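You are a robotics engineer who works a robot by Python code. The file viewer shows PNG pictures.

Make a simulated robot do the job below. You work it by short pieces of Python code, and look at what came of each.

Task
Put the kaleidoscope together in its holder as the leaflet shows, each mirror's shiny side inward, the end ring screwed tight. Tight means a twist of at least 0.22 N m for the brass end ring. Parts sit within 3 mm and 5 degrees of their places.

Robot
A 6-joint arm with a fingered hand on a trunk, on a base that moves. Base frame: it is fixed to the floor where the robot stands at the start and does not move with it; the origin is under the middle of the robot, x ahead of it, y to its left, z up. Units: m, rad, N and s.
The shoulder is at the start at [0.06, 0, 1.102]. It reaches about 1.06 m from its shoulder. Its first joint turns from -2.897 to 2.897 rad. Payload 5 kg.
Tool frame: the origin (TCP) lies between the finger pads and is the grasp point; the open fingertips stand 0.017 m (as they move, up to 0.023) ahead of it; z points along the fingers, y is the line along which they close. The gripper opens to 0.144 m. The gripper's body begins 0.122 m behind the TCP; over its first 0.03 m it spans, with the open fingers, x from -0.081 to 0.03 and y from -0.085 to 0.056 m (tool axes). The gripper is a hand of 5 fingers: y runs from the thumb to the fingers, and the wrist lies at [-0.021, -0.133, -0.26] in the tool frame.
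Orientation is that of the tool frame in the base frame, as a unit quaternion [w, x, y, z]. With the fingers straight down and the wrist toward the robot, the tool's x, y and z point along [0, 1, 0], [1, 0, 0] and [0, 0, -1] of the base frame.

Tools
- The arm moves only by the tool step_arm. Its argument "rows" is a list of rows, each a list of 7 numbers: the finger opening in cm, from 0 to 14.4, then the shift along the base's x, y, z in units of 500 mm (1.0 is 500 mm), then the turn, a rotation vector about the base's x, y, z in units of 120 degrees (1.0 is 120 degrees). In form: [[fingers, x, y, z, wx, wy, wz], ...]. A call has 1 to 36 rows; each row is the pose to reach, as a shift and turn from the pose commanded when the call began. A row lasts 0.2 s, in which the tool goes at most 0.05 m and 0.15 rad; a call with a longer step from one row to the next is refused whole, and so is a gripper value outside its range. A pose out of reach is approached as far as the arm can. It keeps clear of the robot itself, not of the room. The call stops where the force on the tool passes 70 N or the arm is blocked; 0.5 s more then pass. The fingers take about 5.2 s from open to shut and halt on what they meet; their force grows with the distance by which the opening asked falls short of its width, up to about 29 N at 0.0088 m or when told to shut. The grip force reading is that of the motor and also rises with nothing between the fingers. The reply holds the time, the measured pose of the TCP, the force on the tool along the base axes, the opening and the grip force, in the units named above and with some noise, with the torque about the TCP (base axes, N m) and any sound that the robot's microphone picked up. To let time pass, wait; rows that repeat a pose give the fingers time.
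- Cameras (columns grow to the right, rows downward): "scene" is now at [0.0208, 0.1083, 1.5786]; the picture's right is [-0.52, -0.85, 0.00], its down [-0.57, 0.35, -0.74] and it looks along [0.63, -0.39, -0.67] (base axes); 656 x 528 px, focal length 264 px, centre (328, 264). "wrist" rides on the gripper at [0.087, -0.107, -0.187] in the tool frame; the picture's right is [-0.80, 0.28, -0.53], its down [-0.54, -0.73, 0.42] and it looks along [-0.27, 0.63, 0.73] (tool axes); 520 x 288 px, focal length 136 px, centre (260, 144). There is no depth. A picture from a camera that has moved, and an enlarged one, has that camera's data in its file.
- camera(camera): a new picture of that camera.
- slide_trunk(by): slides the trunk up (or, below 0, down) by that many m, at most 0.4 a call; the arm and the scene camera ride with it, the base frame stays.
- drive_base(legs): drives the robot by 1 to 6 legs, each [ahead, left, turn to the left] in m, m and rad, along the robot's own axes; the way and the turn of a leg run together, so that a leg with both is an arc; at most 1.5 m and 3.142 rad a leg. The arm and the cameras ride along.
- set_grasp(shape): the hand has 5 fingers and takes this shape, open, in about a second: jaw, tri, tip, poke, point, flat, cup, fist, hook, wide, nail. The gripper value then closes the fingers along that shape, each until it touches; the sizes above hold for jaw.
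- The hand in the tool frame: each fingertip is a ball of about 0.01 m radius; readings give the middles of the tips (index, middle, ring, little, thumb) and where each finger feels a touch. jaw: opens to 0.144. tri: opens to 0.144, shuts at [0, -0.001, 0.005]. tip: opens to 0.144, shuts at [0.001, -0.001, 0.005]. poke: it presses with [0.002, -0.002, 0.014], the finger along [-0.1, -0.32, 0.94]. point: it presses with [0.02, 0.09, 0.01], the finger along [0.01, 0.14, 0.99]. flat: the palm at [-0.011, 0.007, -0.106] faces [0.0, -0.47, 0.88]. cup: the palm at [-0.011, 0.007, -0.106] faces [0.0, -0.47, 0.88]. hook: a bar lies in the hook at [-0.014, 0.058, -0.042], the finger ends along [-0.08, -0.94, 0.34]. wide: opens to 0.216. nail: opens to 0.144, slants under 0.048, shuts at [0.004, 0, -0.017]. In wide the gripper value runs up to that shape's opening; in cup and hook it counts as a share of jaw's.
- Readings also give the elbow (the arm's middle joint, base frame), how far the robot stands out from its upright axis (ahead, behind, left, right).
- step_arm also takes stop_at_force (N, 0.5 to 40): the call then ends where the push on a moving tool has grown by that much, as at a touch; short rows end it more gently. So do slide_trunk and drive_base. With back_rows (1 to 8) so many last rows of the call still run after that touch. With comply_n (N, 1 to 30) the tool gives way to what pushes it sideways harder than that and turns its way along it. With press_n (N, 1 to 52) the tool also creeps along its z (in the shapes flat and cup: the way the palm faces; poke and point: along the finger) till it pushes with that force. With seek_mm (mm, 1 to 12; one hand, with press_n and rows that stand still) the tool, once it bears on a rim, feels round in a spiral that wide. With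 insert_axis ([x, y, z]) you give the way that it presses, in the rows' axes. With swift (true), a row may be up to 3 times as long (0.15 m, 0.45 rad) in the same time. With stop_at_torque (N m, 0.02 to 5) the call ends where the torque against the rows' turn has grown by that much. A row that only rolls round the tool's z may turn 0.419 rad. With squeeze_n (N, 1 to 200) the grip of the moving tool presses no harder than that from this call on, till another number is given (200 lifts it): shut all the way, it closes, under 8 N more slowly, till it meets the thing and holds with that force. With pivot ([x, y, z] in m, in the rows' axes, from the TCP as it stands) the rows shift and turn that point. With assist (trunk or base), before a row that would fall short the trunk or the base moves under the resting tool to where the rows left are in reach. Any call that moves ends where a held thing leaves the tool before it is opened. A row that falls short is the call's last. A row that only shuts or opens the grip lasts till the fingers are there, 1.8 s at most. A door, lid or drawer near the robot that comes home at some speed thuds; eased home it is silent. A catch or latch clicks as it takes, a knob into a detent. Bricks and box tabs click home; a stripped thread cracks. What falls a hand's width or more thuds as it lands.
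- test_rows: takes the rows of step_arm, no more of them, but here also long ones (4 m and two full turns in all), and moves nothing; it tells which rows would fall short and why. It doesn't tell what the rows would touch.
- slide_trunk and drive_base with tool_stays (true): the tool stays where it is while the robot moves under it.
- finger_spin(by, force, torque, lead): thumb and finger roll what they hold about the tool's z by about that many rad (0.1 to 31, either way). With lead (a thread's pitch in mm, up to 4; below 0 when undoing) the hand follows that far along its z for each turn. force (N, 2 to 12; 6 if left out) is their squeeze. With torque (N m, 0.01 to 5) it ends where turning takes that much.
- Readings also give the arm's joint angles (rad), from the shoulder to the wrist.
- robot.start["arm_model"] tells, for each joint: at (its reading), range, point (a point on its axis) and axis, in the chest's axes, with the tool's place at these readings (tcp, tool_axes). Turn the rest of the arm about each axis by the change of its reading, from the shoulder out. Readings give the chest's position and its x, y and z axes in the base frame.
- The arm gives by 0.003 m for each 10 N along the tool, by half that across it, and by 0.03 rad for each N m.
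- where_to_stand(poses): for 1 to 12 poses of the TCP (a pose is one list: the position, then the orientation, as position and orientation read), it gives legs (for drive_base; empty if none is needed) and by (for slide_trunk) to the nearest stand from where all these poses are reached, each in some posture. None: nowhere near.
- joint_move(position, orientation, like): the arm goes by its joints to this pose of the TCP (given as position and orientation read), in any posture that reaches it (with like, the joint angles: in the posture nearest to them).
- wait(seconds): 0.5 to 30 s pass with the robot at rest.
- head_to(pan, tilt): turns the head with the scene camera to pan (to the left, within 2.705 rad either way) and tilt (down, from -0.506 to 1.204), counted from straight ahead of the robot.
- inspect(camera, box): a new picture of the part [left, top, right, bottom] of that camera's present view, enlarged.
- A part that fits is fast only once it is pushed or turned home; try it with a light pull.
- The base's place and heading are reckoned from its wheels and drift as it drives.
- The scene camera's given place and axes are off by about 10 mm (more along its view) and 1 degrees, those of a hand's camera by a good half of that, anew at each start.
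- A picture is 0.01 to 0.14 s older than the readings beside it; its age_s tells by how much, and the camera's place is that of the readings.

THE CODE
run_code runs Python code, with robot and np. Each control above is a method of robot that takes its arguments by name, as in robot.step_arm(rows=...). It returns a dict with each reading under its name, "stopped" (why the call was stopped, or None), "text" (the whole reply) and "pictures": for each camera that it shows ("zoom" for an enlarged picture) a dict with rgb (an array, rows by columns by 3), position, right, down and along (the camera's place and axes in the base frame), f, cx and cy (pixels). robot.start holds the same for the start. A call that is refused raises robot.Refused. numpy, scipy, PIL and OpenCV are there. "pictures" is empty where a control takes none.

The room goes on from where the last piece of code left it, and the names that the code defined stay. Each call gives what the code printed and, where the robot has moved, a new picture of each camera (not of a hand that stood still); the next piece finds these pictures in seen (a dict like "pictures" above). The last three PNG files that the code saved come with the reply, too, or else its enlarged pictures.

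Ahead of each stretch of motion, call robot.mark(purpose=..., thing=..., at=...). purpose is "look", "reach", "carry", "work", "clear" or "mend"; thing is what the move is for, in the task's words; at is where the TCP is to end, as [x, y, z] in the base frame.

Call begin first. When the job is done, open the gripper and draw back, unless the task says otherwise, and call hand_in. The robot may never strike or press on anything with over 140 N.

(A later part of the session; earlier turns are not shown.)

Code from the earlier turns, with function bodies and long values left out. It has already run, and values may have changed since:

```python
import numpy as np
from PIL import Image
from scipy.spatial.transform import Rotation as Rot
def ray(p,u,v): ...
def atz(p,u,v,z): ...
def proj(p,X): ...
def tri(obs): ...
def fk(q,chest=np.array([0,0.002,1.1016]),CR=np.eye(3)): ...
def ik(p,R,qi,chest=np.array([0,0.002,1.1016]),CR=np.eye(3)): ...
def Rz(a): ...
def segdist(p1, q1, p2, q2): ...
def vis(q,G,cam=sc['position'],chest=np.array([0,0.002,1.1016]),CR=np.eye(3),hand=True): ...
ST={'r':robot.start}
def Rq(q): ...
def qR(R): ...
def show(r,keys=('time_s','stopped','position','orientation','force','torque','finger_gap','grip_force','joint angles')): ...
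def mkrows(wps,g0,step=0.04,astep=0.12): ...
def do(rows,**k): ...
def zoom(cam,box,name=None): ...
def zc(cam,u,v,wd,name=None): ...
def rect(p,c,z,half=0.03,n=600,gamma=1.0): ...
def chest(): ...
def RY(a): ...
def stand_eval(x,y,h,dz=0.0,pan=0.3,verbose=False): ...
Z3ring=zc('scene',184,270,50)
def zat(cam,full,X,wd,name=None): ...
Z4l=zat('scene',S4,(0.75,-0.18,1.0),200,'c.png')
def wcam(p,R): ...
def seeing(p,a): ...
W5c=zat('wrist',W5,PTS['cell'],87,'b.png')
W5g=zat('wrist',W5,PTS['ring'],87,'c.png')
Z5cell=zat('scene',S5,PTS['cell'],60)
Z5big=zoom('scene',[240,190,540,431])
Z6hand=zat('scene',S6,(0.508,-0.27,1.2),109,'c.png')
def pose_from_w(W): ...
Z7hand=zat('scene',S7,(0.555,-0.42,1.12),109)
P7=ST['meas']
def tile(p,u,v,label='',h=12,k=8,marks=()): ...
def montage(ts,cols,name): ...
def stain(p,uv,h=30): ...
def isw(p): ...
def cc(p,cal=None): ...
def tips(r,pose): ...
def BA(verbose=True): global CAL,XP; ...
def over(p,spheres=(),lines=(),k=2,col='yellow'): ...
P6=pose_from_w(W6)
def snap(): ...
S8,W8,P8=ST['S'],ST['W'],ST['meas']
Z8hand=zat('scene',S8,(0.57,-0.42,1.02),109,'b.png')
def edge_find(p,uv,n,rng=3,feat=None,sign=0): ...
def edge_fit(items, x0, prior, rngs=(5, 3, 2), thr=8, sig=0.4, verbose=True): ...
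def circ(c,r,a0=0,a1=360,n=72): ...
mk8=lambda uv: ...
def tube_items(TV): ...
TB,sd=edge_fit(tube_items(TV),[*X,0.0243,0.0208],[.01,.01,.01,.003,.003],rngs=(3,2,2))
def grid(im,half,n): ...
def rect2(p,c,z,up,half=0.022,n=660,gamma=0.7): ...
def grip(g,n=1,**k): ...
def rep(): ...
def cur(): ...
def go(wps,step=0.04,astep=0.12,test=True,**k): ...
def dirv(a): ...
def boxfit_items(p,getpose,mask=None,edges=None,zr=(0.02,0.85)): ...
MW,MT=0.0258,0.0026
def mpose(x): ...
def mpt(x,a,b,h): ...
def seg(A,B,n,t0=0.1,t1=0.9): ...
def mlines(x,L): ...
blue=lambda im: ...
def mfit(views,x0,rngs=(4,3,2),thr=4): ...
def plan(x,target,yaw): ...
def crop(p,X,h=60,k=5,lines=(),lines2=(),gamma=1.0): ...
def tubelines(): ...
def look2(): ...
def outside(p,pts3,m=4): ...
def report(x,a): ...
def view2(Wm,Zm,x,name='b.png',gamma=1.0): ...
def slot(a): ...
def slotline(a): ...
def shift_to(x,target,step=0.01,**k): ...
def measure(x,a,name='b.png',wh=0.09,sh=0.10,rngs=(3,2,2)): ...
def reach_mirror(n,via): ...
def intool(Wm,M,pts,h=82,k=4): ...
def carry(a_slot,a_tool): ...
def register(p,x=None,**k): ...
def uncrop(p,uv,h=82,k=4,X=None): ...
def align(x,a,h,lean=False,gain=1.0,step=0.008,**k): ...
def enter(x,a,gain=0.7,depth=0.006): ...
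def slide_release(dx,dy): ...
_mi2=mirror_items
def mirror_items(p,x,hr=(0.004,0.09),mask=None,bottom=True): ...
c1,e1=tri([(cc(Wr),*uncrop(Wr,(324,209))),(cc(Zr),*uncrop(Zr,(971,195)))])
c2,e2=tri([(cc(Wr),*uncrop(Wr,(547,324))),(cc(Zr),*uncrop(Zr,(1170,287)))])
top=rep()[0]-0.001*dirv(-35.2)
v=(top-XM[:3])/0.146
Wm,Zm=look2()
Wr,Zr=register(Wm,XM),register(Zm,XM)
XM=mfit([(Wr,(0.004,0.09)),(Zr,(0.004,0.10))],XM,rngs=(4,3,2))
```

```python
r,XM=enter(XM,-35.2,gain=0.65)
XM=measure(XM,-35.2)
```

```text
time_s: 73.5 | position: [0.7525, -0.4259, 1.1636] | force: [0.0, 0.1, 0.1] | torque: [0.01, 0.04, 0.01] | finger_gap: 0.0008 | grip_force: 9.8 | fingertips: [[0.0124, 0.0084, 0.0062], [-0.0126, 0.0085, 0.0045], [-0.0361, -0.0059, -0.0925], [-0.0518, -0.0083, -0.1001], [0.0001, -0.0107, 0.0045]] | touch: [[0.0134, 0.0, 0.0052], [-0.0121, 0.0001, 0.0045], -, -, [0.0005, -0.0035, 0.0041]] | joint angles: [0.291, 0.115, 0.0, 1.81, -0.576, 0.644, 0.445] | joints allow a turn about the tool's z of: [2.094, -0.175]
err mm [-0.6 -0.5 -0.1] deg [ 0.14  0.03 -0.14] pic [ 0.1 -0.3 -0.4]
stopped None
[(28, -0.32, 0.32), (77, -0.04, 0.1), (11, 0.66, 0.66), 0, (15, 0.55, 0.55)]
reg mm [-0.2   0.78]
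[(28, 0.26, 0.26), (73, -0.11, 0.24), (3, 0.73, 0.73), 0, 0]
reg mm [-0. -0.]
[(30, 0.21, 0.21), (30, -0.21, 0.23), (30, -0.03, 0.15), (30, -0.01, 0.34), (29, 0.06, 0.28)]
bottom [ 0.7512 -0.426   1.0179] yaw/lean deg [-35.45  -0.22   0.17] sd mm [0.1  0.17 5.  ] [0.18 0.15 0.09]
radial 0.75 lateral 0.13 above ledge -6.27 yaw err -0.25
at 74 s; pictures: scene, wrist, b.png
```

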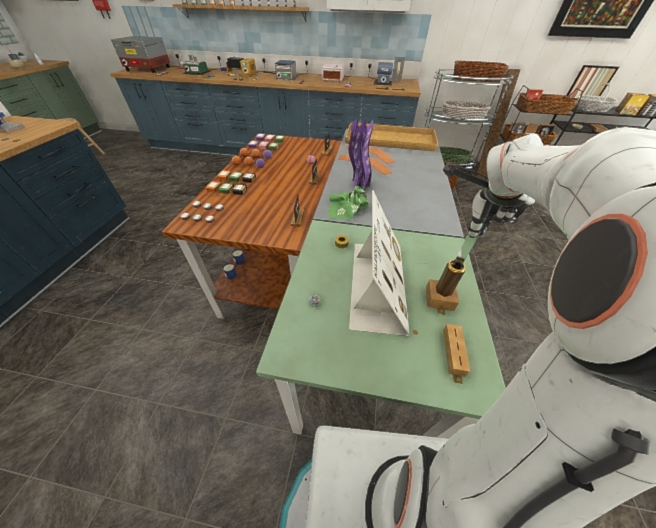

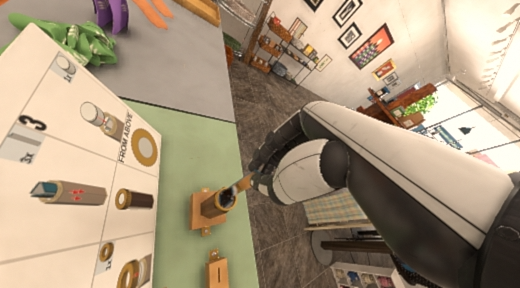

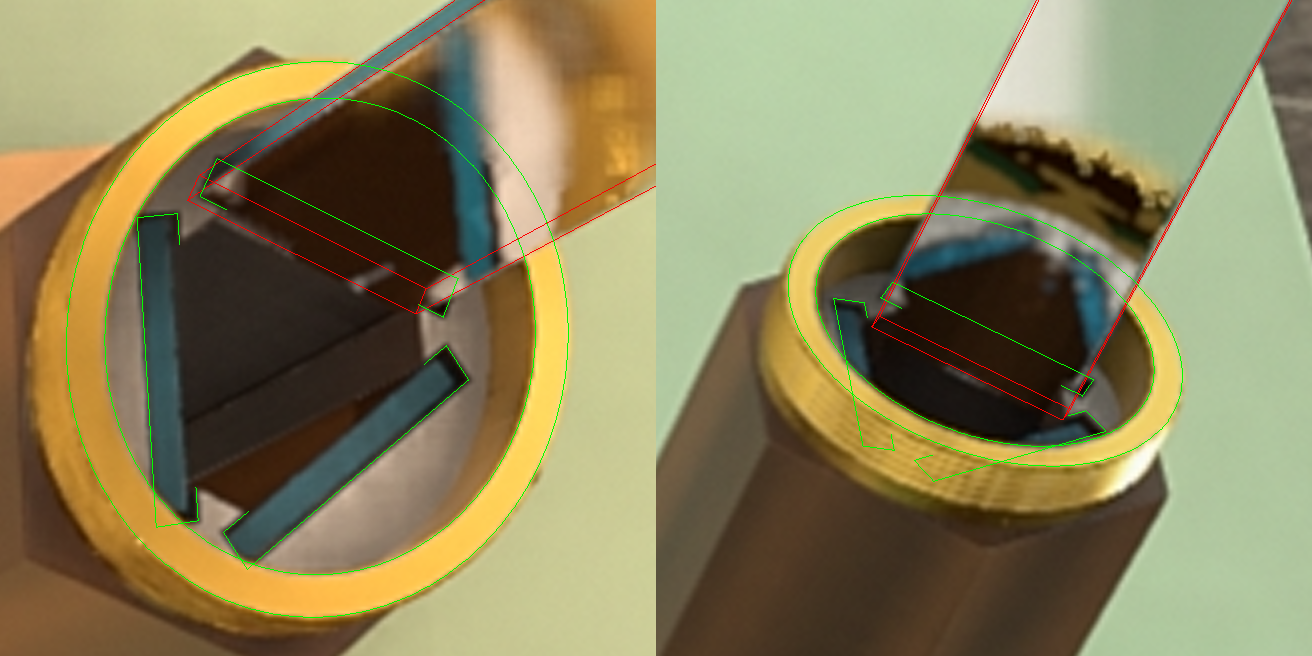

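```python
slide_release(-0.001,0.0)
```

```text
time_s: 78.4 | position: [0.7505, -0.4261, 1.054] | force: [-0.4, 0.4, -0.1] | torque: [-0.01, 0.02, -0.01] | finger_gap: 0.001 | grip_force: 10.6 | fingertips: [[0.0134, 0.0077, 0.0052], [-0.0132, 0.0085, 0.0044], [-0.0361, -0.0059, -0.0925], [-0.0518, -0.0083, -0.1001], [0.0008, -0.0122, 0.0039]] | touch: [[0.0136, 0.0002, 0.0049], [-0.0125, 0.0007, 0.0034], -, -, [0.0015, -0.0036, 0.0036]] | joint angles: [0.293, 0.23, 0.0, 1.953, -0.791, 0.384, 0.826] | joints allow a turn about the tool's z of: [2.618, 0.0]
err mm [-1.6 -0.7  0.2] deg [ 0.14  0.03 -0.14] pic [-0.4 -1.7 -0.6]
time_s: 79.9 | position: [0.7506, -0.4262, 1.0541] | orientation: [0.034, 0.888, 0.458, 0.021] | force: [0.4, -0.8, 0.4] | mean force: [-0.33, 0.2, -0.12] | torque: [0.01, 0.03, 0.02] | finger_gap: 0.015 | grip_force: 0.0 | fingertips: [[0.0114, 0.0168, 0.0049], [-0.0127, 0.0179, 0.005], [-0.0354, -0.0093, -0.0814], [-0.0521, -0.0122, -0.0895], [-0.0003, -0.0179, 0.0036]] | joint angles: [0.293, 0.229, 0.0, 1.953, -0.792, 0.384, 0.826] | joints allow a turn about the tool's z of: [2.618, 0.0]
meas [ 0.7518 -0.4271  1.0533]
at 80 s; pictures: scene, wrist, a.png, b.png
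```

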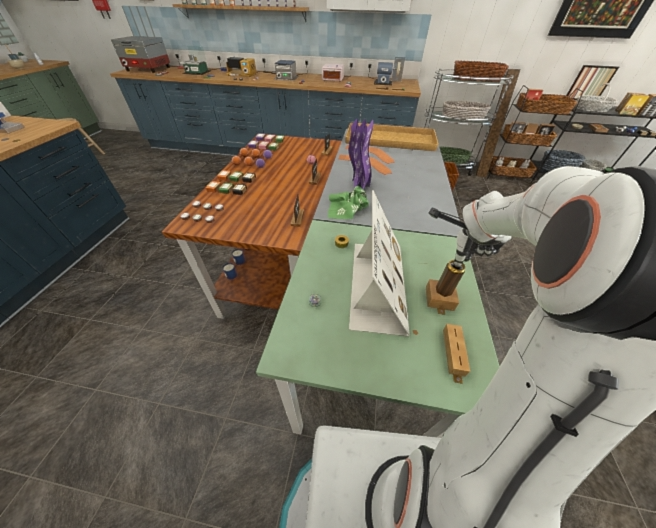

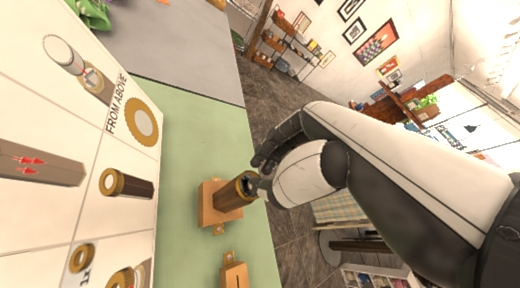

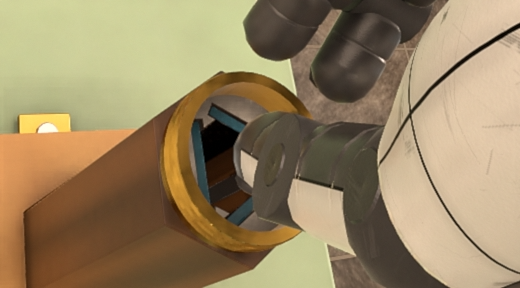

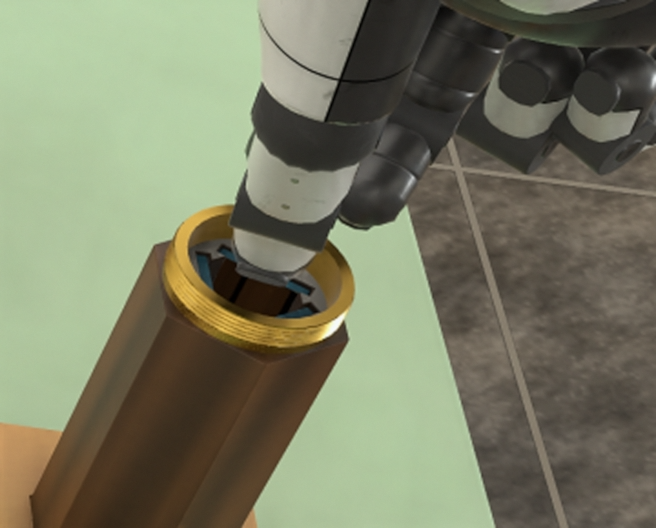

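```python
Zc=zat('scene',ST['S'],(0.69,0.02,0.87),109);Zg=zat('scene',ST['S'],XP['ringtop'],109)
CC,e=tri([(cc(W5c),275,171.5),(cc(Z5big),163,211)]);print(CC,e)
RC=XP['ringtop']
montage([crop(Zc,CC,h=55,k=4),crop(W5c,CC,h=55,k=4),crop(Z5cell,CC,h=110,k=2),crop(Zg,RC,h=55,k=4),crop(W5g,RC,h=55,k=4),crop(Z3ring,RC,h=110,k=2)],3,'a.png')
```

```text
[0.6847 0.0239 0.8742] [0.0001170633722759564, 0.00011706337227604063]
at 80 s; pictures: a.png
```

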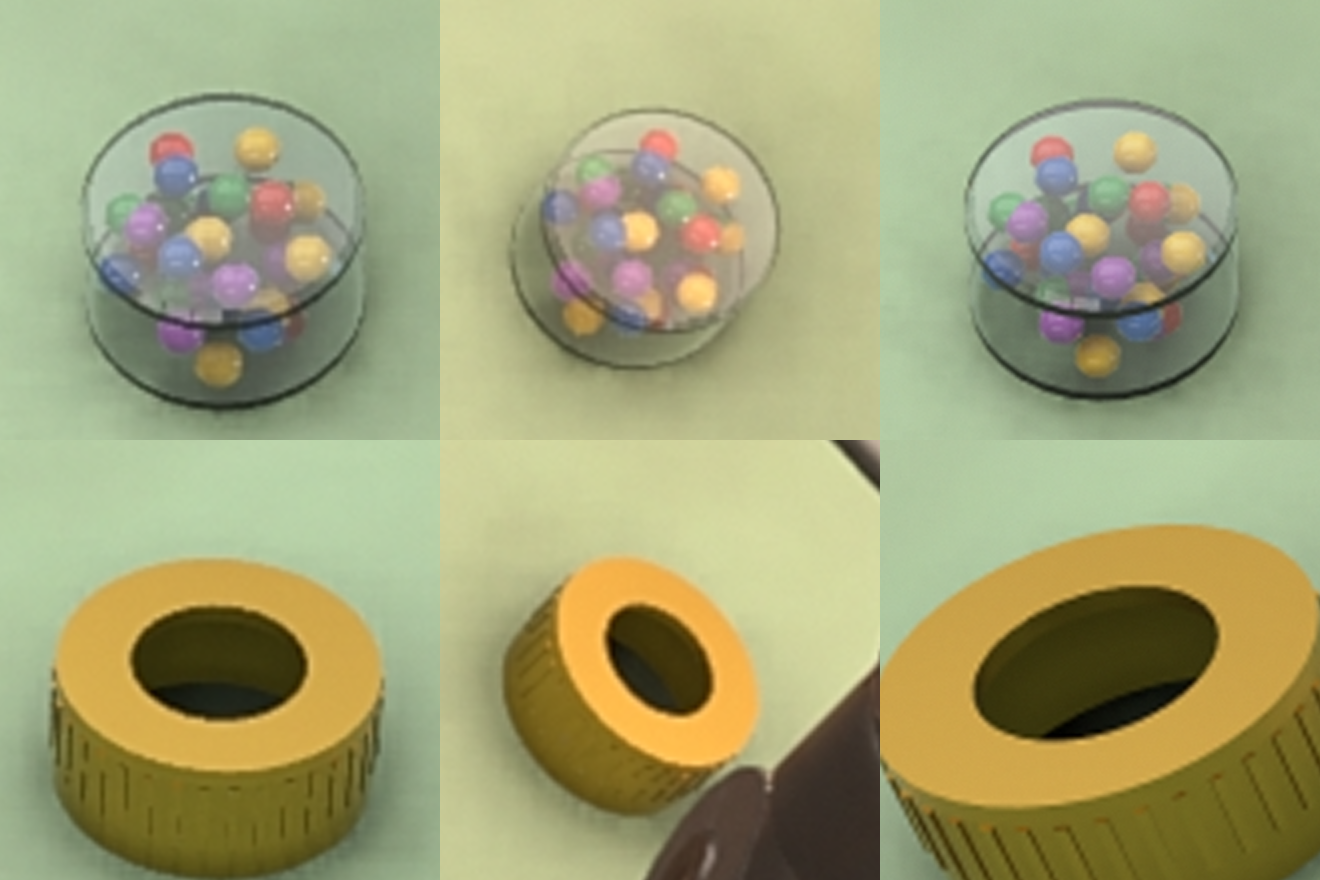

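```python
ZT=0.859
def uc(p,X,uv,h=55,k=4): return proj(cc(p),np.array(X))+np.array(uv)/k-h
b=atz(cc(Zc),*uc(Zc,CC,(224,291)),ZT+0.0005);b2=atz(cc(W5c),*uc(W5c,CC,(189,258)),ZT+0.0005)
print('cell bottom',b,b2,'top',tri([(cc(Zc),*uc(Zc,CC,(224,211))),(cc(W5c),*uc(W5c,CC,(221,220)))]))
for h in (0.019,0.021,0.023): print(h,atz(cc(Zc),*uc(Zc,CC,(224,211)),ZT+h),np.linalg.norm(atz(cc(Zc),*uc(Zc,CC,(82,211)),ZT+h)-atz(cc(Zc),*uc(Zc,CC,(366,211)),ZT+h)))
def rc(x): return np.array([x[0],x[1],ZT+x[2]])
it=[]
for p in (Zg,W5g,Z3ring):
    d=RC-p['position'];a=np.degrees(np.arctan2(d[1],d[0]))
    it+=[(p,lambda x:circ(rc(x),x[3]),None),(p,lambda x:circ(rc(x),x[4]),None),(p,lambda x,a=a:circ([x[0],x[1],ZT],x[3],a+120,a+240,30),None)]
RG_,sd=edge_fit(it,[1.003,-0.054,0.026,0.0275,0.015],[.01]*5,rngs=(5,4,3,2));print(RG_,sd)
montage([crop(p,RC,h=70,k=3,lines=[circ(rc(RG_),RG_[3]),circ(rc(RG_),RG_[4]),circ([*RG_[:2],ZT],RG_[3])]) for p in (Zg,W5g)],2,'a.png')
ch,CR=chest();qn=np.array(ST['r']['joint angles'])
for n,p in (('cell',(0.683,0.024,0.88)),('ring',(1.003,-0.054,0.882)),('tube',(0.741,-0.419,1.05))):
  for a in (-35,-20,-5,10,25):
    q,e=ik(np.array(p),RY(a),qn,ch,CR);P=fk(q,ch,CR)[2];print(n,a,round(e,4),q.round(2),P[[3,4,5,6]].round(3).tolist())
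```

```text
cell bottom [0.6827 0.0235 0.8595] [0.6825 0.0236 0.8595] top (array([0.6824, 0.0234, 0.8793]), [0.0003810637820301206, 0.000381063782030064])
0.019 [0.6835 0.0232 0.878 ] 0.04112802032578032
0.021 [0.6821 0.023  0.88  ] 0.041017499685790715
0.023 [0.6806 0.0227 0.882 ] 0.0409069790458011
[(72, 0.08, 0.18), (72, 0.16, 0.18), (30, -0.0, 0.09), (71, -0.05, 0.3), (72, 0.2, 0.45), (30, 0.58, 0.58), (71, 0.0, 0.07), (72, -0.12, 0.12), (30, -0.25, 0.25)]
[ 1.0013 -0.0538  0.026   0.029   0.0158] [0.0001 0.     0.0001 0.     0.    ]
cell -35 0.0 [-0.64  0.59  0.    1.91 -1.27  0.84  1.88] [[0.34, -0.083, 1.446], [0.428, -0.017, 1.364], [0.561, 0.083, 1.14], [0.596, 0.059, 1.084]]
cell -20 0.0 [-0.6   0.53  0.    2.01 -1.42  0.63  1.89] [[0.334, -0.099, 1.458], [0.421, -0.039, 1.371], [0.55, 0.05, 1.14], [0.59, 0.035, 1.084]]
cell -5 0.0 [-0.54  0.49  0.    2.08 -1.63  0.42  1.94] [[0.331, -0.116, 1.465], [0.42, -0.063, 1.376], [0.548, 0.014, 1.14], [0.59, 0.011, 1.084]]
cell 10 0.0 [-0.46  0.48  0.    2.11 -2.02  0.22  2.15] [[0.334, -0.132, 1.469], [0.425, -0.086, 1.378], [0.555, -0.02, 1.14], [0.597, -0.013, 1.084]]
cell 25 0.0 [-0.38  0.48  0.    2.11 -0.28 -0.11  0.29] [[0.341, -0.146, 1.469], [0.435, -0.107, 1.378], [0.571, -0.052, 1.14], [0.609, -0.034, 1.084]]
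ring -35 0.0 [-0.3   1.33  0.    0.52 -0.93  1.12  0.89] [[0.495, -0.115, 1.218], [0.625, -0.075, 1.219], [0.882, 0.005, 1.142], [0.916, -0.019, 1.086]]
ring -20 0.0 [-0.26  1.2   0.    0.76 -0.78  0.82  0.74] [[0.49, -0.131, 1.263], [0.621, -0.095, 1.249], [0.87, -0.028, 1.142], [0.91, -0.043, 1.086]]
ring -5 0.0 [-0.21  1.15  0.    0.85 -0.52  0.63  0.4 ] [[0.489, -0.147, 1.28], [0.621, -0.118, 1.26], [0.868, -0.064, 1.142], [0.91, -0.067, 1.086]]
ring 10 0.0 [-0.17  1.16  0.    0.85 -0.14  0.57 -0.16] [[0.492, -0.163, 1.279], [0.626, -0.141, 1.26], [0.875, -0.098, 1.142], [0.917, -0.091, 1.086]]
ring 25 0.0 [-0.12  1.21  0.    0.75 -2.63 -0.68  2.78] [[0.499, -0.178, 1.262], [0.635, -0.161, 1.248], [0.891, -0.13, 1.142], [0.929, -0.112, 1.086]]
tube -35 0.0 [ 0.3   0.24  0.    1.93 -0.62  0.46  0.61] [[0.273, -0.255, 1.507], [0.398, -0.293, 1.466], [0.62, -0.36, 1.31], [0.654, -0.384, 1.254]]
tube -20 0.0 [ 0.37  0.24  0.    1.93 -0.07  0.38 -0.14] [[0.27, -0.264, 1.507], [0.392, -0.311, 1.466], [0.608, -0.393, 1.31], [0.648, -0.408, 1.254]]
tube -5 0.0 [ 0.44  0.27  0.    1.89  0.4   0.49 -0.89] [[0.276, -0.275, 1.504], [0.395, -0.331, 1.464], [0.606, -0.429, 1.31], [0.648, -0.432, 1.254]]
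tube 10 0.0 [ 0.49  0.32  0.    1.81 -2.24 -0.69  2.13] [[0.289, -0.29, 1.496], [0.405, -0.352, 1.459], [0.613, -0.463, 1.31], [0.655, -0.456, 1.254]]
tube 25 0.0 [ 0.53  0.39  0.    1.71 -2.13 -0.93  1.94] [[0.306, -0.307, 1.484], [0.421, -0.374, 1.451], [0.629, -0.495, 1.31], [0.667, -0.477, 1.254]]
at 80 s; pictures: a.png
```

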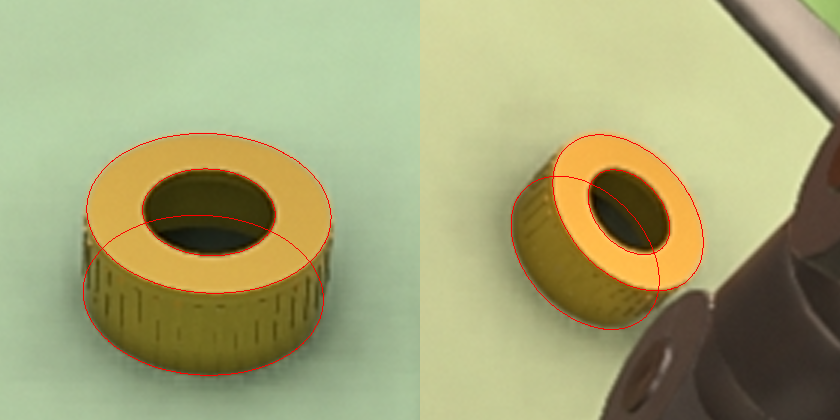

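```python
CC=np.array([0.6825,0.0235,ZT]);YC=-20
G=CC+[0,0,0.0205]-0.0007*dirv(YC)+[0.0005,0,0]
robot.mark(purpose='reach',thing='bead cell',at=G.tolist())
p,R=cur()
r=go([((p[0]-0.002,p[1]+0.005,1.09),R,2.0),((0.73,-0.30,1.19),RY(-28),4.0),((0.70,-0.06,1.19),RY(YC),6.0),((G[0]+0.002,G[1]-0.003,1.08),RY(YC),6.0),(G+[0,0,0.04],RY(YC),6.0),(G,RY(YC),6.0,0.014)],step=0.045)
Wm=zat('wrist',ST['W'],CC+[0,0,.01],87);Zm=zat('scene',ST['S'],CC,109)
CL=[circ(CC,0.02),circ(CC+[0,0,.021],0.02)]
Image.fromarray(over(Wm,[(t,0.01) for t in tips(r,ST['meas'])[[0,1,4]]],CL)).save('a.png')
```

```text
time_s: 85.2 | position: [0.6804, 0.0265, 0.879] | force: [0.4, 0.4, -0.1] | torque: [0.01, -0.02, -0.02] | finger_gap: 0.0605 | grip_force: 0.1 | fingertips: [[0.0123, 0.0403, 0.0052], [-0.0112, 0.0394, 0.0061], [-0.0345, -0.01, -0.0791], [-0.051, -0.0117, -0.0884], [0.0004, -0.0419, 0.0039]] | joint angles: [-0.597, 0.529, 0.0, 2.016, -1.415, 0.632, 1.887] | joints allow a turn about the tool's z of: [2.967, -0.524]
err mm [-1.9  2.8 -0.5] deg [-0.07  0.09 -0.36] pic [-0.3  0.2 -1.2]
at 85 s; pictures: scene, wrist, a.png
```

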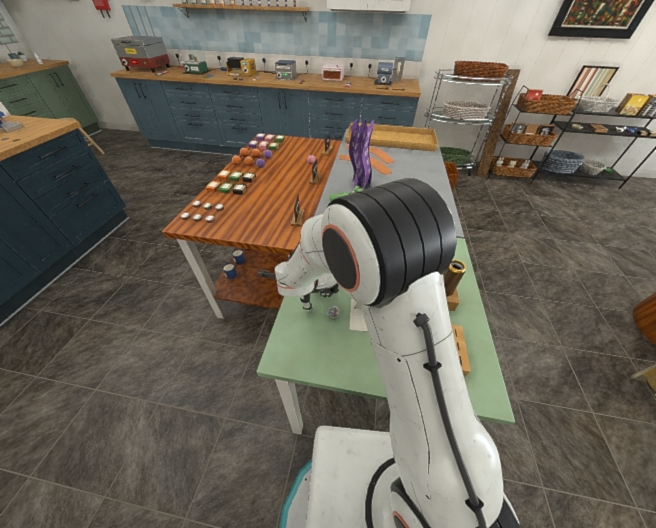

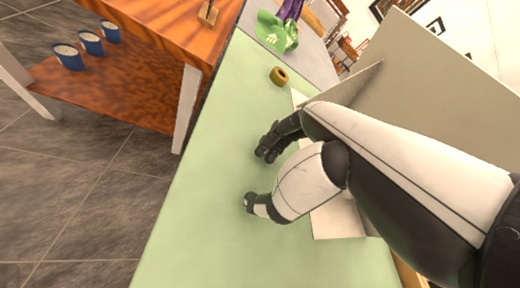

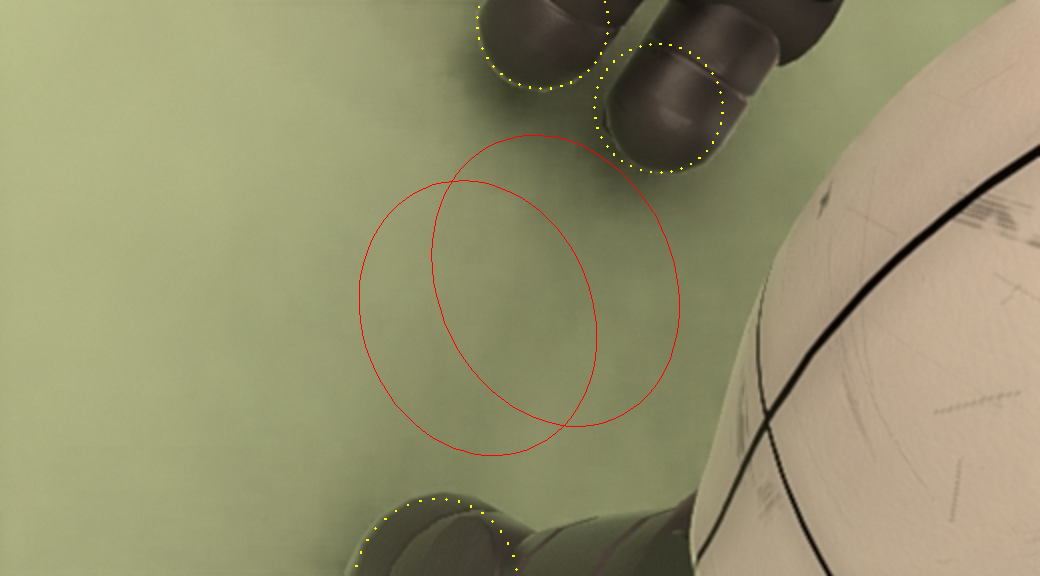

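```python
print(r['text'])
Zc2=zc('scene',325,305,109,'a.png')
print(atz(cc(ST['S']),333.5,312.5,ZT+0.01))
Image.fromarray(over(ST['W'],[(XP['lb'],0.004),(XP['lt'],0.004),(atz(cc(ST['S']),333.5,312.5,ZT+0.01),0.02)],[circ(rc(RG_),RG_[3])])).save('b.png')
print(proj(cc(Zc2),XP['lb']))
```

```text
time_s: 85.2
position: [0.6804, 0.0265, 0.879]
orientation: [0.0, 0.821, 0.571, -0.001]
force: [0.4, 0.4, -0.1]
torque: [0.01, -0.02, -0.02]
finger_gap: 0.0605
grip_force: 0.1
shape: tri
fingertips: [[0.0123, 0.0403, 0.0052], [-0.0112, 0.0394, 0.0061], [-0.0345, -0.01, -0.0791], [-0.051, -0.0117, -0.0884], [0.0004, -0.0419, 0.0039]]
joint angles: [-0.597, 0.529, 0.0, 2.016, -1.415, 0.632, 1.887]
elbow: [0.3283, -0.0982, 1.4565]
joints allow a turn about the tool's z of: [2.967, -0.524]
trunk travel left (down, up): [-0.581, 0.009]
robot x, y, heading: [0.0934, -0.2192, 0.003]
stands out: [0.671, 0.319, 0.387, 0.319]
chest position: [0.0959, -0.2166, 1.1715]
chest axes: [[1.0, 0.0023, -0.001], [-0.0023, 1.0, -0.0012], [0.001, 0.0012, 1.0]]
head pan, tilt: [0.099, 0.799]
[ 0.6393 -0.0442  0.869 ]
[473.5102 409.3801]
at 85 s; pictures: a.png, b.png
```

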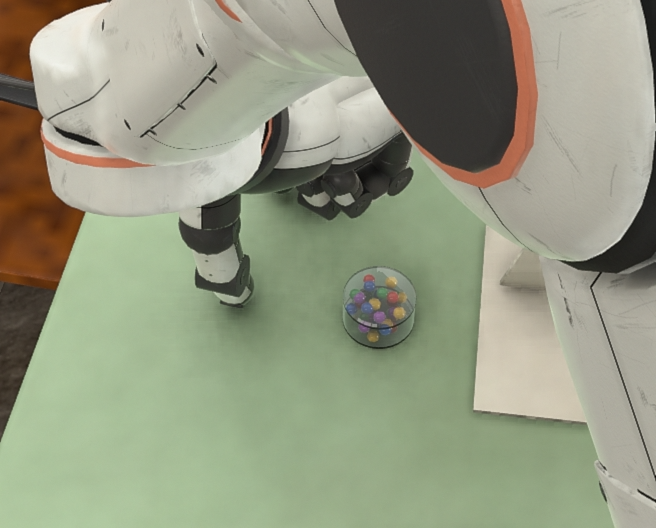

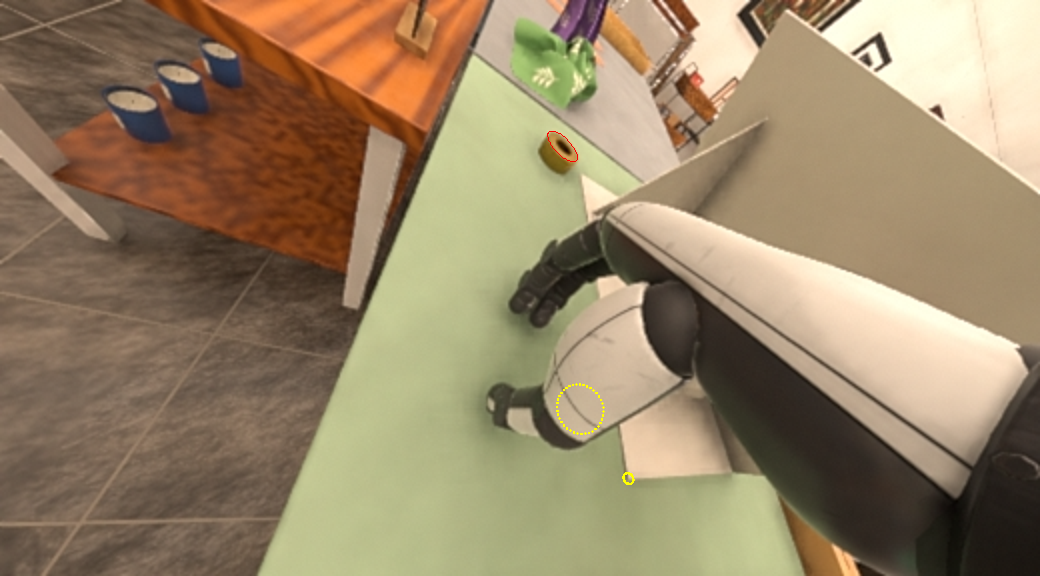

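```python
def cl(x): return np.array([x[0],x[1],ZT])
dark=lambda im:-im.mean(2)
C2=atz(cc(Zc2),378,319,ZT+0.0005);C2t=atz(cc(Zc2),379.5,298,ZT+0.0205);print(C2,C2t)
tb1=atz(cc(Z4l),222,405,0.862);tb1b=atz(cc(Zc2),500,286,0.862);tb2=atz(cc(Z4l),232,238,0.862)
tt2,e=tri([(cc(Z4l),289,133),(cc(ST['W']),383.5,59.5)]);lf,e2=tri([(cc(Z4l),290,1),(cc(ST['W']),393,6)])
print(tb1,tb1b,tb2,tt2,e,lf,e2);tt1=tt2+tb1-tb2
lb0=atz(cc(Z4l),417,499,0.86);lt=XP['lt'];print(lb0,tt1)
OB=np.array([lb0+(lt-lb0)*a+(lf-lt)*b for a in np.linspace(0,1,30) for b in np.linspace(0,1,40)]+[A+(B-A)*a+np.array([-0.014,-0.155,0])*(1-a)*b for A,B in((tb1,tt1),(tb2,tt2)) for a in np.linspace(0,1,40) for b in np.linspace(0,1,10)])
BOX=[((-.082,-.085,-.19),(.03,.056,-.12)),((-.082,-.025,-.12),(-.02,.045,-.045)),((-.03,.02,-.12),(.034,.075,.016)),((-.02,-.08,-.12),(.02,-.02,.016)),((.06,-.13,-.21),(.11,-.085,-.165))]
def clear(p,R):
    L=(OB-p)@R;return [round(float(np.linalg.norm(np.maximum(0,np.maximum(np.array(a)-L,L-np.array(b))),axis=1).min()),3) for a,b in BOX]
def armclear(q):
    P=fk(q,ch,CR)[2];o=[]
    for a,b,rr in[(P[1],P[3],.065),(P[3],P[3],.085),(P[3],P[4],.062),(P[4],P[5],.06),(P[5],P[6],.055)]:
        S=seg(a,b,15,0,1);o.append(round(float(np.linalg.norm(S[:,None]-OB[None],axis=2).min()-rr),3))
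    return o
ch,CR=chest();qn=np.array(ST['r']['joint angles'])
for a in(-20,-30,-40,-50,-60,-70):
    p=np.array([C2[0],C2[1],0.8795]);q,e=ik(p,RY(a),qn,ch,CR);print(a,clear(p,RY(a)),armclear(q),q.round(2))
for a in(-15,-25,-35):
    p=np.array([1.0013,-0.054,0.882]);q,e=ik(p,RY(a),qn,ch,CR);print('ring',a,clear(p,RY(a)),armclear(q),q.round(2))
Image.fromarray(crop(Zc2,C2,lines=[circ(cl(C2),0.0203),circ(cl(C2)+[0,0,.021],0.0203)])).save('a.png')
```

```text
[ 0.6387 -0.0441  0.8595] [ 0.6395 -0.0443  0.8795]
[ 0.6698 -0.112   0.862 ] [ 0.6665 -0.1127  0.862 ] [ 0.9216 -0.1198  0.862 ] [ 0.8805 -0.1523  1.0569] [0.01211287009740559, 0.012112870097405491] [ 1.0031 -0.1537  1.1233] [0.0006234374797568975, 0.0006234374797571715]
[ 0.5816 -0.2923  0.86  ] [ 0.6287 -0.1445  1.0569]
-20 [0.003, 0.0, 0.023, 0.079, 0.187] [0.34, 0.365, 0.265, 0.086, 0.068] [-0.51  0.4   0.    2.25 -1.63  0.55  2.1 ]
-30 [0.0, 0.002, 0.013, 0.084, 0.195] [0.337, 0.359, 0.263, 0.103, 0.081] [-0.55  0.43  0.    2.19 -1.47  0.68  2.05]
-40 [0.001, 0.015, 0.003, 0.088, 0.198] [0.332, 0.35, 0.26, 0.118, 0.094] [-0.58  0.46  0.    2.13 -1.35  0.8   2.04]
-50 [0.014, 0.026, 0.0, 0.092, 0.199] [0.327, 0.34, 0.255, 0.131, 0.106] [-0.6   0.5   0.    2.06 -1.24  0.93  2.03]
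-60 [0.024, 0.032, 0.0, 0.094, 0.199] [0.319, 0.328, 0.248, 0.141, 0.117] [-0.61  0.55  0.    1.98 -1.16  1.05  2.04]
-70 [0.03, 0.036, 0.0, 0.094, 0.198] [0.311, 0.315, 0.241, 0.148, 0.127] [-0.61  0.59  0.    1.9  -1.09  1.17  2.05]
ring -15 [0.032, 0.047, 0.097, 0.064, 0.18] [0.109, 0.089, 0.073, 0.043, 0.05] [-0.24  1.18  0.    0.81 -0.7   0.74  0.65]
ring -25 [0.03, 0.037, 0.09, 0.073, 0.191] [0.094, 0.074, 0.066, 0.056, 0.067] [-0.27  1.23  0.    0.71 -0.83  0.9   0.81]
ring -35 [0.026, 0.034, 0.084, 0.08, 0.199] [0.067, 0.047, 0.046, 0.057, 0.082] [-0.3   1.32  0.    0.53 -0.92  1.12  0.89]
at 85 s; pictures: a.png
```

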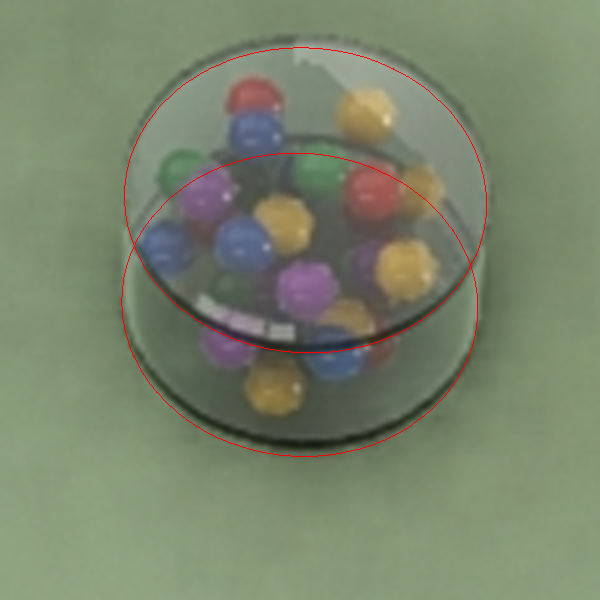

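```python
def atplane(p,u,v,o0,n):
    o,d=ray(cc(p),u,v);return o+d*((np.array(o0)-o)@n)/(d@n)
nx=dirv(-1.6)
tt1=atplane(Z4l,301,293,tb1b,nx);print(tt1,atplane(Zc2,522,248,tb1b,nx));tt2=atplane(ST['W'],383.5,59.5,tb2,nx);print(tt2)
tb1=np.array([0.667,-0.112,0.862])
for n,uv,x in [('iDIP',(256.5,204),0.022),('iPIP',(260,151.5),0.026),('mPIP',(201.5,98.5),-0.001),('mDIP',(205,161),-0.003)]:
    print(n,P8[1].T@(atplane(Z8hand,*uv,P8[0]+P8[1][:,0]*x,P8[1][:,0])-P8[0]))
def toolcam(p,P):
    q=cc(p);return {**q,'position':P[1].T@(q['position']-P[0]),**{k:P[1].T@q[k] for k in('right','down','along')}}
print('ringPIP',tri([(toolcam(Z7hand,P7),425,78),(toolcam(Z6hand,P6),364,45)]))
Pn=ST['meas']
for x in(-0.06,-0.07,-0.08): print('little',Pn[1].T@(atplane(Zc2,401,182,Pn[0]+Pn[1][:,0]*x,Pn[1][:,0])-Pn[0]))
OB=np.array([lb0+(lt-lb0)*a+(lf-lt)*b for a in np.linspace(0,1,30) for b in np.linspace(0,1,40)]+[A+(B-A)*a+np.array([-0.005,-0.17,0])*(1-a)*b for A,B in((tb1,tt1),(tb2,tt2)) for a in np.linspace(0,1,60) for b in np.linspace(0,1,20)])
BOX=[((-.082,-.085,-.19),(.03,.056,-.12)),((-.082,-.025,-.12),(-.02,.05,-.04)),((-.03,.02,-.12),(.034,.078,-.025)),((-.026,.02,-.025),(.026,.062,.016)),((-.02,-.08,-.12),(.02,-.02,.016))]
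C2=np.array([0.6402,-0.0445,ZT])
def RT(a,t): return RY(a)@Rot.from_rotvec([0,np.radians(-t),0]).as_matrix()
print(RT(0,10)@[0,0,-1])
for a in(-20,-30,-40,-50,-60):
  for t in (0,6):
    p=np.array([C2[0],C2[1],0.8795]);q,e=ik(p,RT(a,t),qn,ch,CR);print(a,t,[clear(p+[0,0,dz],RT(a,t)) for dz in (0,0.035)],q.round(2))
```

```text
[ 0.6651 -0.1635  1.0313] [ 0.6662 -0.1217  0.9008]
[ 0.9199 -0.181   1.0655]
iDIP [ 0.022   0.0307 -0.0122]
iPIP [ 0.026   0.0436 -0.0466]
mPIP [-0.001   0.0597 -0.0443]
mDIP [-0.003   0.0441 -0.0065]
ringPIP (array([ 0.0163,  0.0023, -0.087 ]), [0.0019039531268812827, 0.0019039531268812704])
little [-0.06    0.0543 -0.0142]
little [-0.07    0.0285 -0.0494]
little [-0.08    0.0027 -0.0845]
[0.     0.1736 0.9848]
-20 0 [[0.013, 0.004, 0.035, 0.028, 0.076], [0.015, 0.007, 0.045, 0.037, 0.082]] [-0.51  0.4   0.    2.24 -1.63  0.55  2.09]
-20 6 [[0.027, 0.004, 0.039, 0.027, 0.076], [0.027, 0.01, 0.048, 0.037, 0.082]] [-0.55  0.44  0.    2.18 -1.49  0.66  1.87]
-30 0 [[0.02, 0.015, 0.026, 0.019, 0.081], [0.011, 0.02, 0.035, 0.028, 0.087]] [-0.55  0.43  0.    2.19 -1.47  0.68  2.05]
-30 6 [[0.026, 0.016, 0.029, 0.018, 0.081], [0.023, 0.021, 0.038, 0.027, 0.087]] [-0.58  0.47  0.    2.11 -1.36  0.79  1.85]
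-40 0 [[0.028, 0.024, 0.014, 0.009, 0.085], [0.012, 0.031, 0.022, 0.019, 0.091]] [-0.58  0.47  0.    2.13 -1.35  0.8   2.03]
-40 6 [[0.034, 0.025, 0.018, 0.008, 0.085], [0.021, 0.032, 0.026, 0.018, 0.091]] [-0.6   0.51  0.    2.04 -1.26  0.92  1.84]
-50 0 [[0.031, 0.031, 0.002, 0.007, 0.089], [0.014, 0.039, 0.012, 0.015, 0.095]] [-0.6   0.51  0.    2.06 -1.24  0.93  2.03]
-50 6 [[0.038, 0.032, 0.005, 0.008, 0.089], [0.022, 0.04, 0.015, 0.016, 0.095]] [-0.6   0.56  0.    1.96 -1.18  1.04  1.84]
-60 0 [[0.036, 0.036, 0.005, 0.01, 0.092], [0.019, 0.044, 0.013, 0.019, 0.098]] [-0.61  0.55  0.    1.98 -1.16  1.05  2.04]
-60 6 [[0.041, 0.036, 0.005, 0.01, 0.092], [0.024, 0.045, 0.014, 0.019, 0.098]] [-0.6   0.6   0.    1.88 -1.11  1.16  1.86]
at 85 s; pictures: none, as the robot has not moved
```

```python
YC=-31;RCg=RT(YC,5)
G=C2+[0,0,0.021]-0.0007*dirv(YC)
robot.mark(purpose='mend',thing='bead cell',at=G.tolist())
r=go([(G+0.04*dirv(YC+90)+[0,0,0.003],RCg,6.0,0.009)],astep=0.05)
Wm=zat('wrist',ST['W'],C2+[0,0.02,.01],110);Zm=zat('scene',ST['S'],C2,109)
CL=[circ(C2,0.0203),circ(C2+[0,0,.021],0.0203)]
Image.fromarray(over(Wm,[(t,0.01) for t in tips(r,ST['meas'])[[0,1,4]]],CL)).save('a.png')
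Image.fromarray(over(Zm,[(t,0.01) for t in tips(r,rep())[[0,1,4]]],CL,k=1)).save('b.png')
```

```text
time_s: 86.7 | position: [0.6581, -0.0086, 0.8838] | force: [-0.5, 0.3, -0.7] | torque: [-0.01, 0.01, 0.03] | finger_gap: 0.0605 | grip_force: 0.1 | fingertips: [[0.0123, 0.0403, 0.0052], [-0.0112, 0.0394, 0.0061], [-0.0345, -0.01, -0.0791], [-0.051, -0.0117, -0.0884], [0.0004, -0.0419, 0.0039]] | joint angles: [-0.62, 0.524, 0.0, 2.005, -1.297, 0.841, 1.796] | joints allow a turn about the tool's z of: [2.793, -4.712]
err mm [-2.1  1.3  0.8] deg [-0.16 -0.09 -0.27] pic [-0.3 -0.6  0.2]
at 87 s; pictures: scene, wrist, a.png, b.png
```

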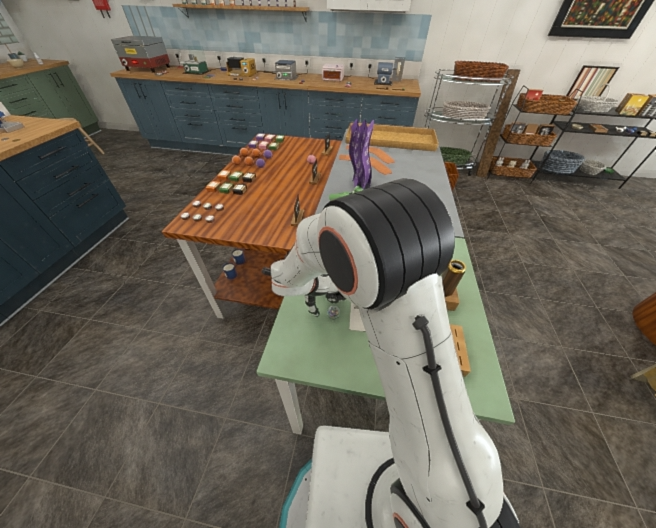

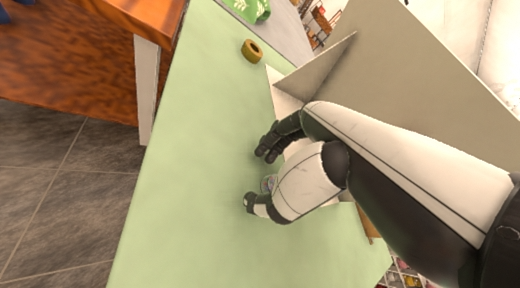

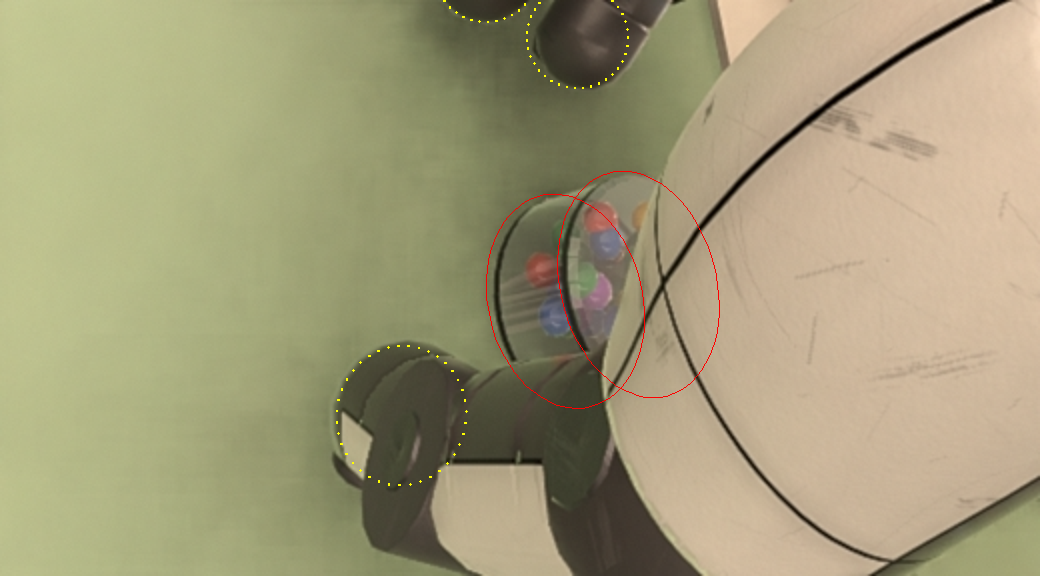

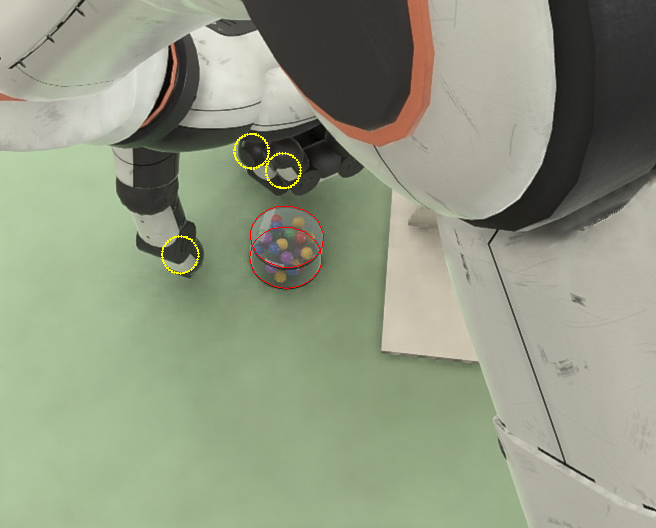

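```python
r=go([(G-0.0008*dirv(YC+90)+[0,0,-0.0005],RCg,5.4,0.006)],stop_at_force=3)
Wm=zat('wrist',ST['W'],C2+[0,0.0,.01],100);Zm=zat('scene',ST['S'],C2,109)
Image.fromarray(over(Wm,[(t,0.01) for t in tips(r,ST['meas'])[[0,1,4]]],CL)).save('a.png')
Image.fromarray(over(Zm,[(t,0.01) for t in tips(r,ST['meas'])[[0,1,4]]],CL,k=1)).save('b.png')
P,R=ST['meas'];print(R.T@(C2+[0,0,0.0155]-P))
```

```text
time_s: 88.7 | position: [0.6373, -0.0447, 0.8789] | force: [-0.4, -0.7, -0.4] | torque: [0.03, 0.0, -0.01] | finger_gap: 0.0555 | grip_force: 0.1 | fingertips: [[0.0124, 0.0371, 0.005], [-0.0127, 0.0375, 0.005], [-0.0345, -0.01, -0.0791], [-0.051, -0.0117, -0.0884], [0.0, -0.0385, 0.0031]] | joint angles: [-0.581, 0.466, 0.0, 2.124, -1.365, 0.787, 1.878] | joints allow a turn about the tool's z of: [2.793, -0.698]
err mm [-1.9  0.1 -0.6] deg [-0.06 -0.04 -0.28] pic [ 0.5 -2.  -1.5]
[ 0.0025 -0.0008  0.0033]
at 89 s; pictures: scene, wrist, a.png, b.png
```

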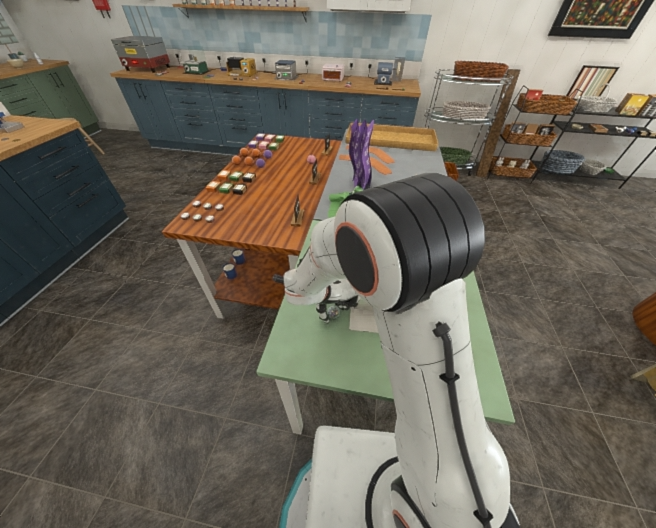

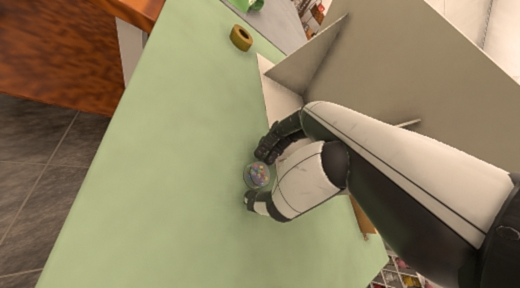

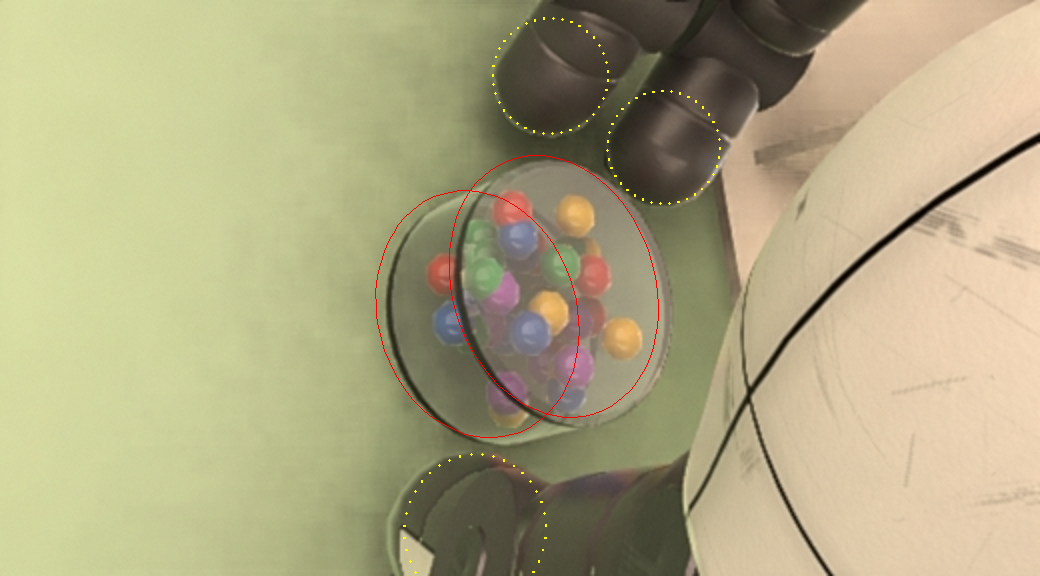

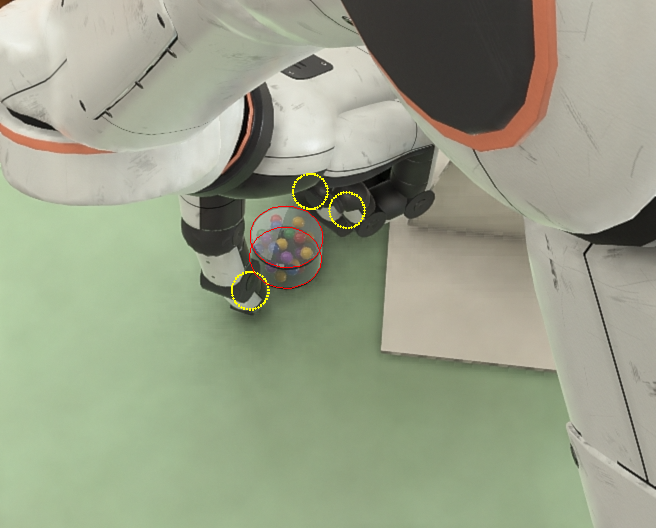

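```python
r=grip(0,n=2,squeeze_n=7)
Wm=zat('wrist',ST['W'],C2+[0,0.0,.01],87,'a.png');Zm=zat('scene',ST['S'],C2,109)
Image.fromarray(np.hstack([crop(Wm,C2+[0,0,.01],h=110,k=3,lines=CL),crop(Zm,C2+[0,0,.01],h=66,k=5,lines=CL)])).save('b.png')
```

```text
time_s: 90.6 | position: [0.6386, -0.0451, 0.8796] | orientation: [0.022, 0.871, 0.49, -0.038] | force: [0.2, 0.3, -0.4] | mean force: [0.24, 0.06, 0.04] | torque: [-0.03, 0.0, 0.01] | finger_gap: 0.0344 | grip_force: 5.1 | fingertips: [[0.0116, 0.0273, 0.0063], [-0.0135, 0.0255, 0.006], [-0.0351, -0.0088, -0.0863], [-0.0506, -0.0109, -0.0954], [0.0007, -0.0279, 0.0038]] | touch: [[0.0076, 0.0194, 0.0057], [-0.0087, 0.0189, 0.005], -, -, [0.001, -0.0196, 0.0043]] | joint angles: [-0.581, 0.464, 0.0, 2.122, -1.365, 0.791, 1.874] | joints allow a turn about the tool's z of: [2.793, -0.698]
meas [ 0.64   -0.0468  0.8785]
at 91 s; pictures: scene, wrist, a.png, b.png
```

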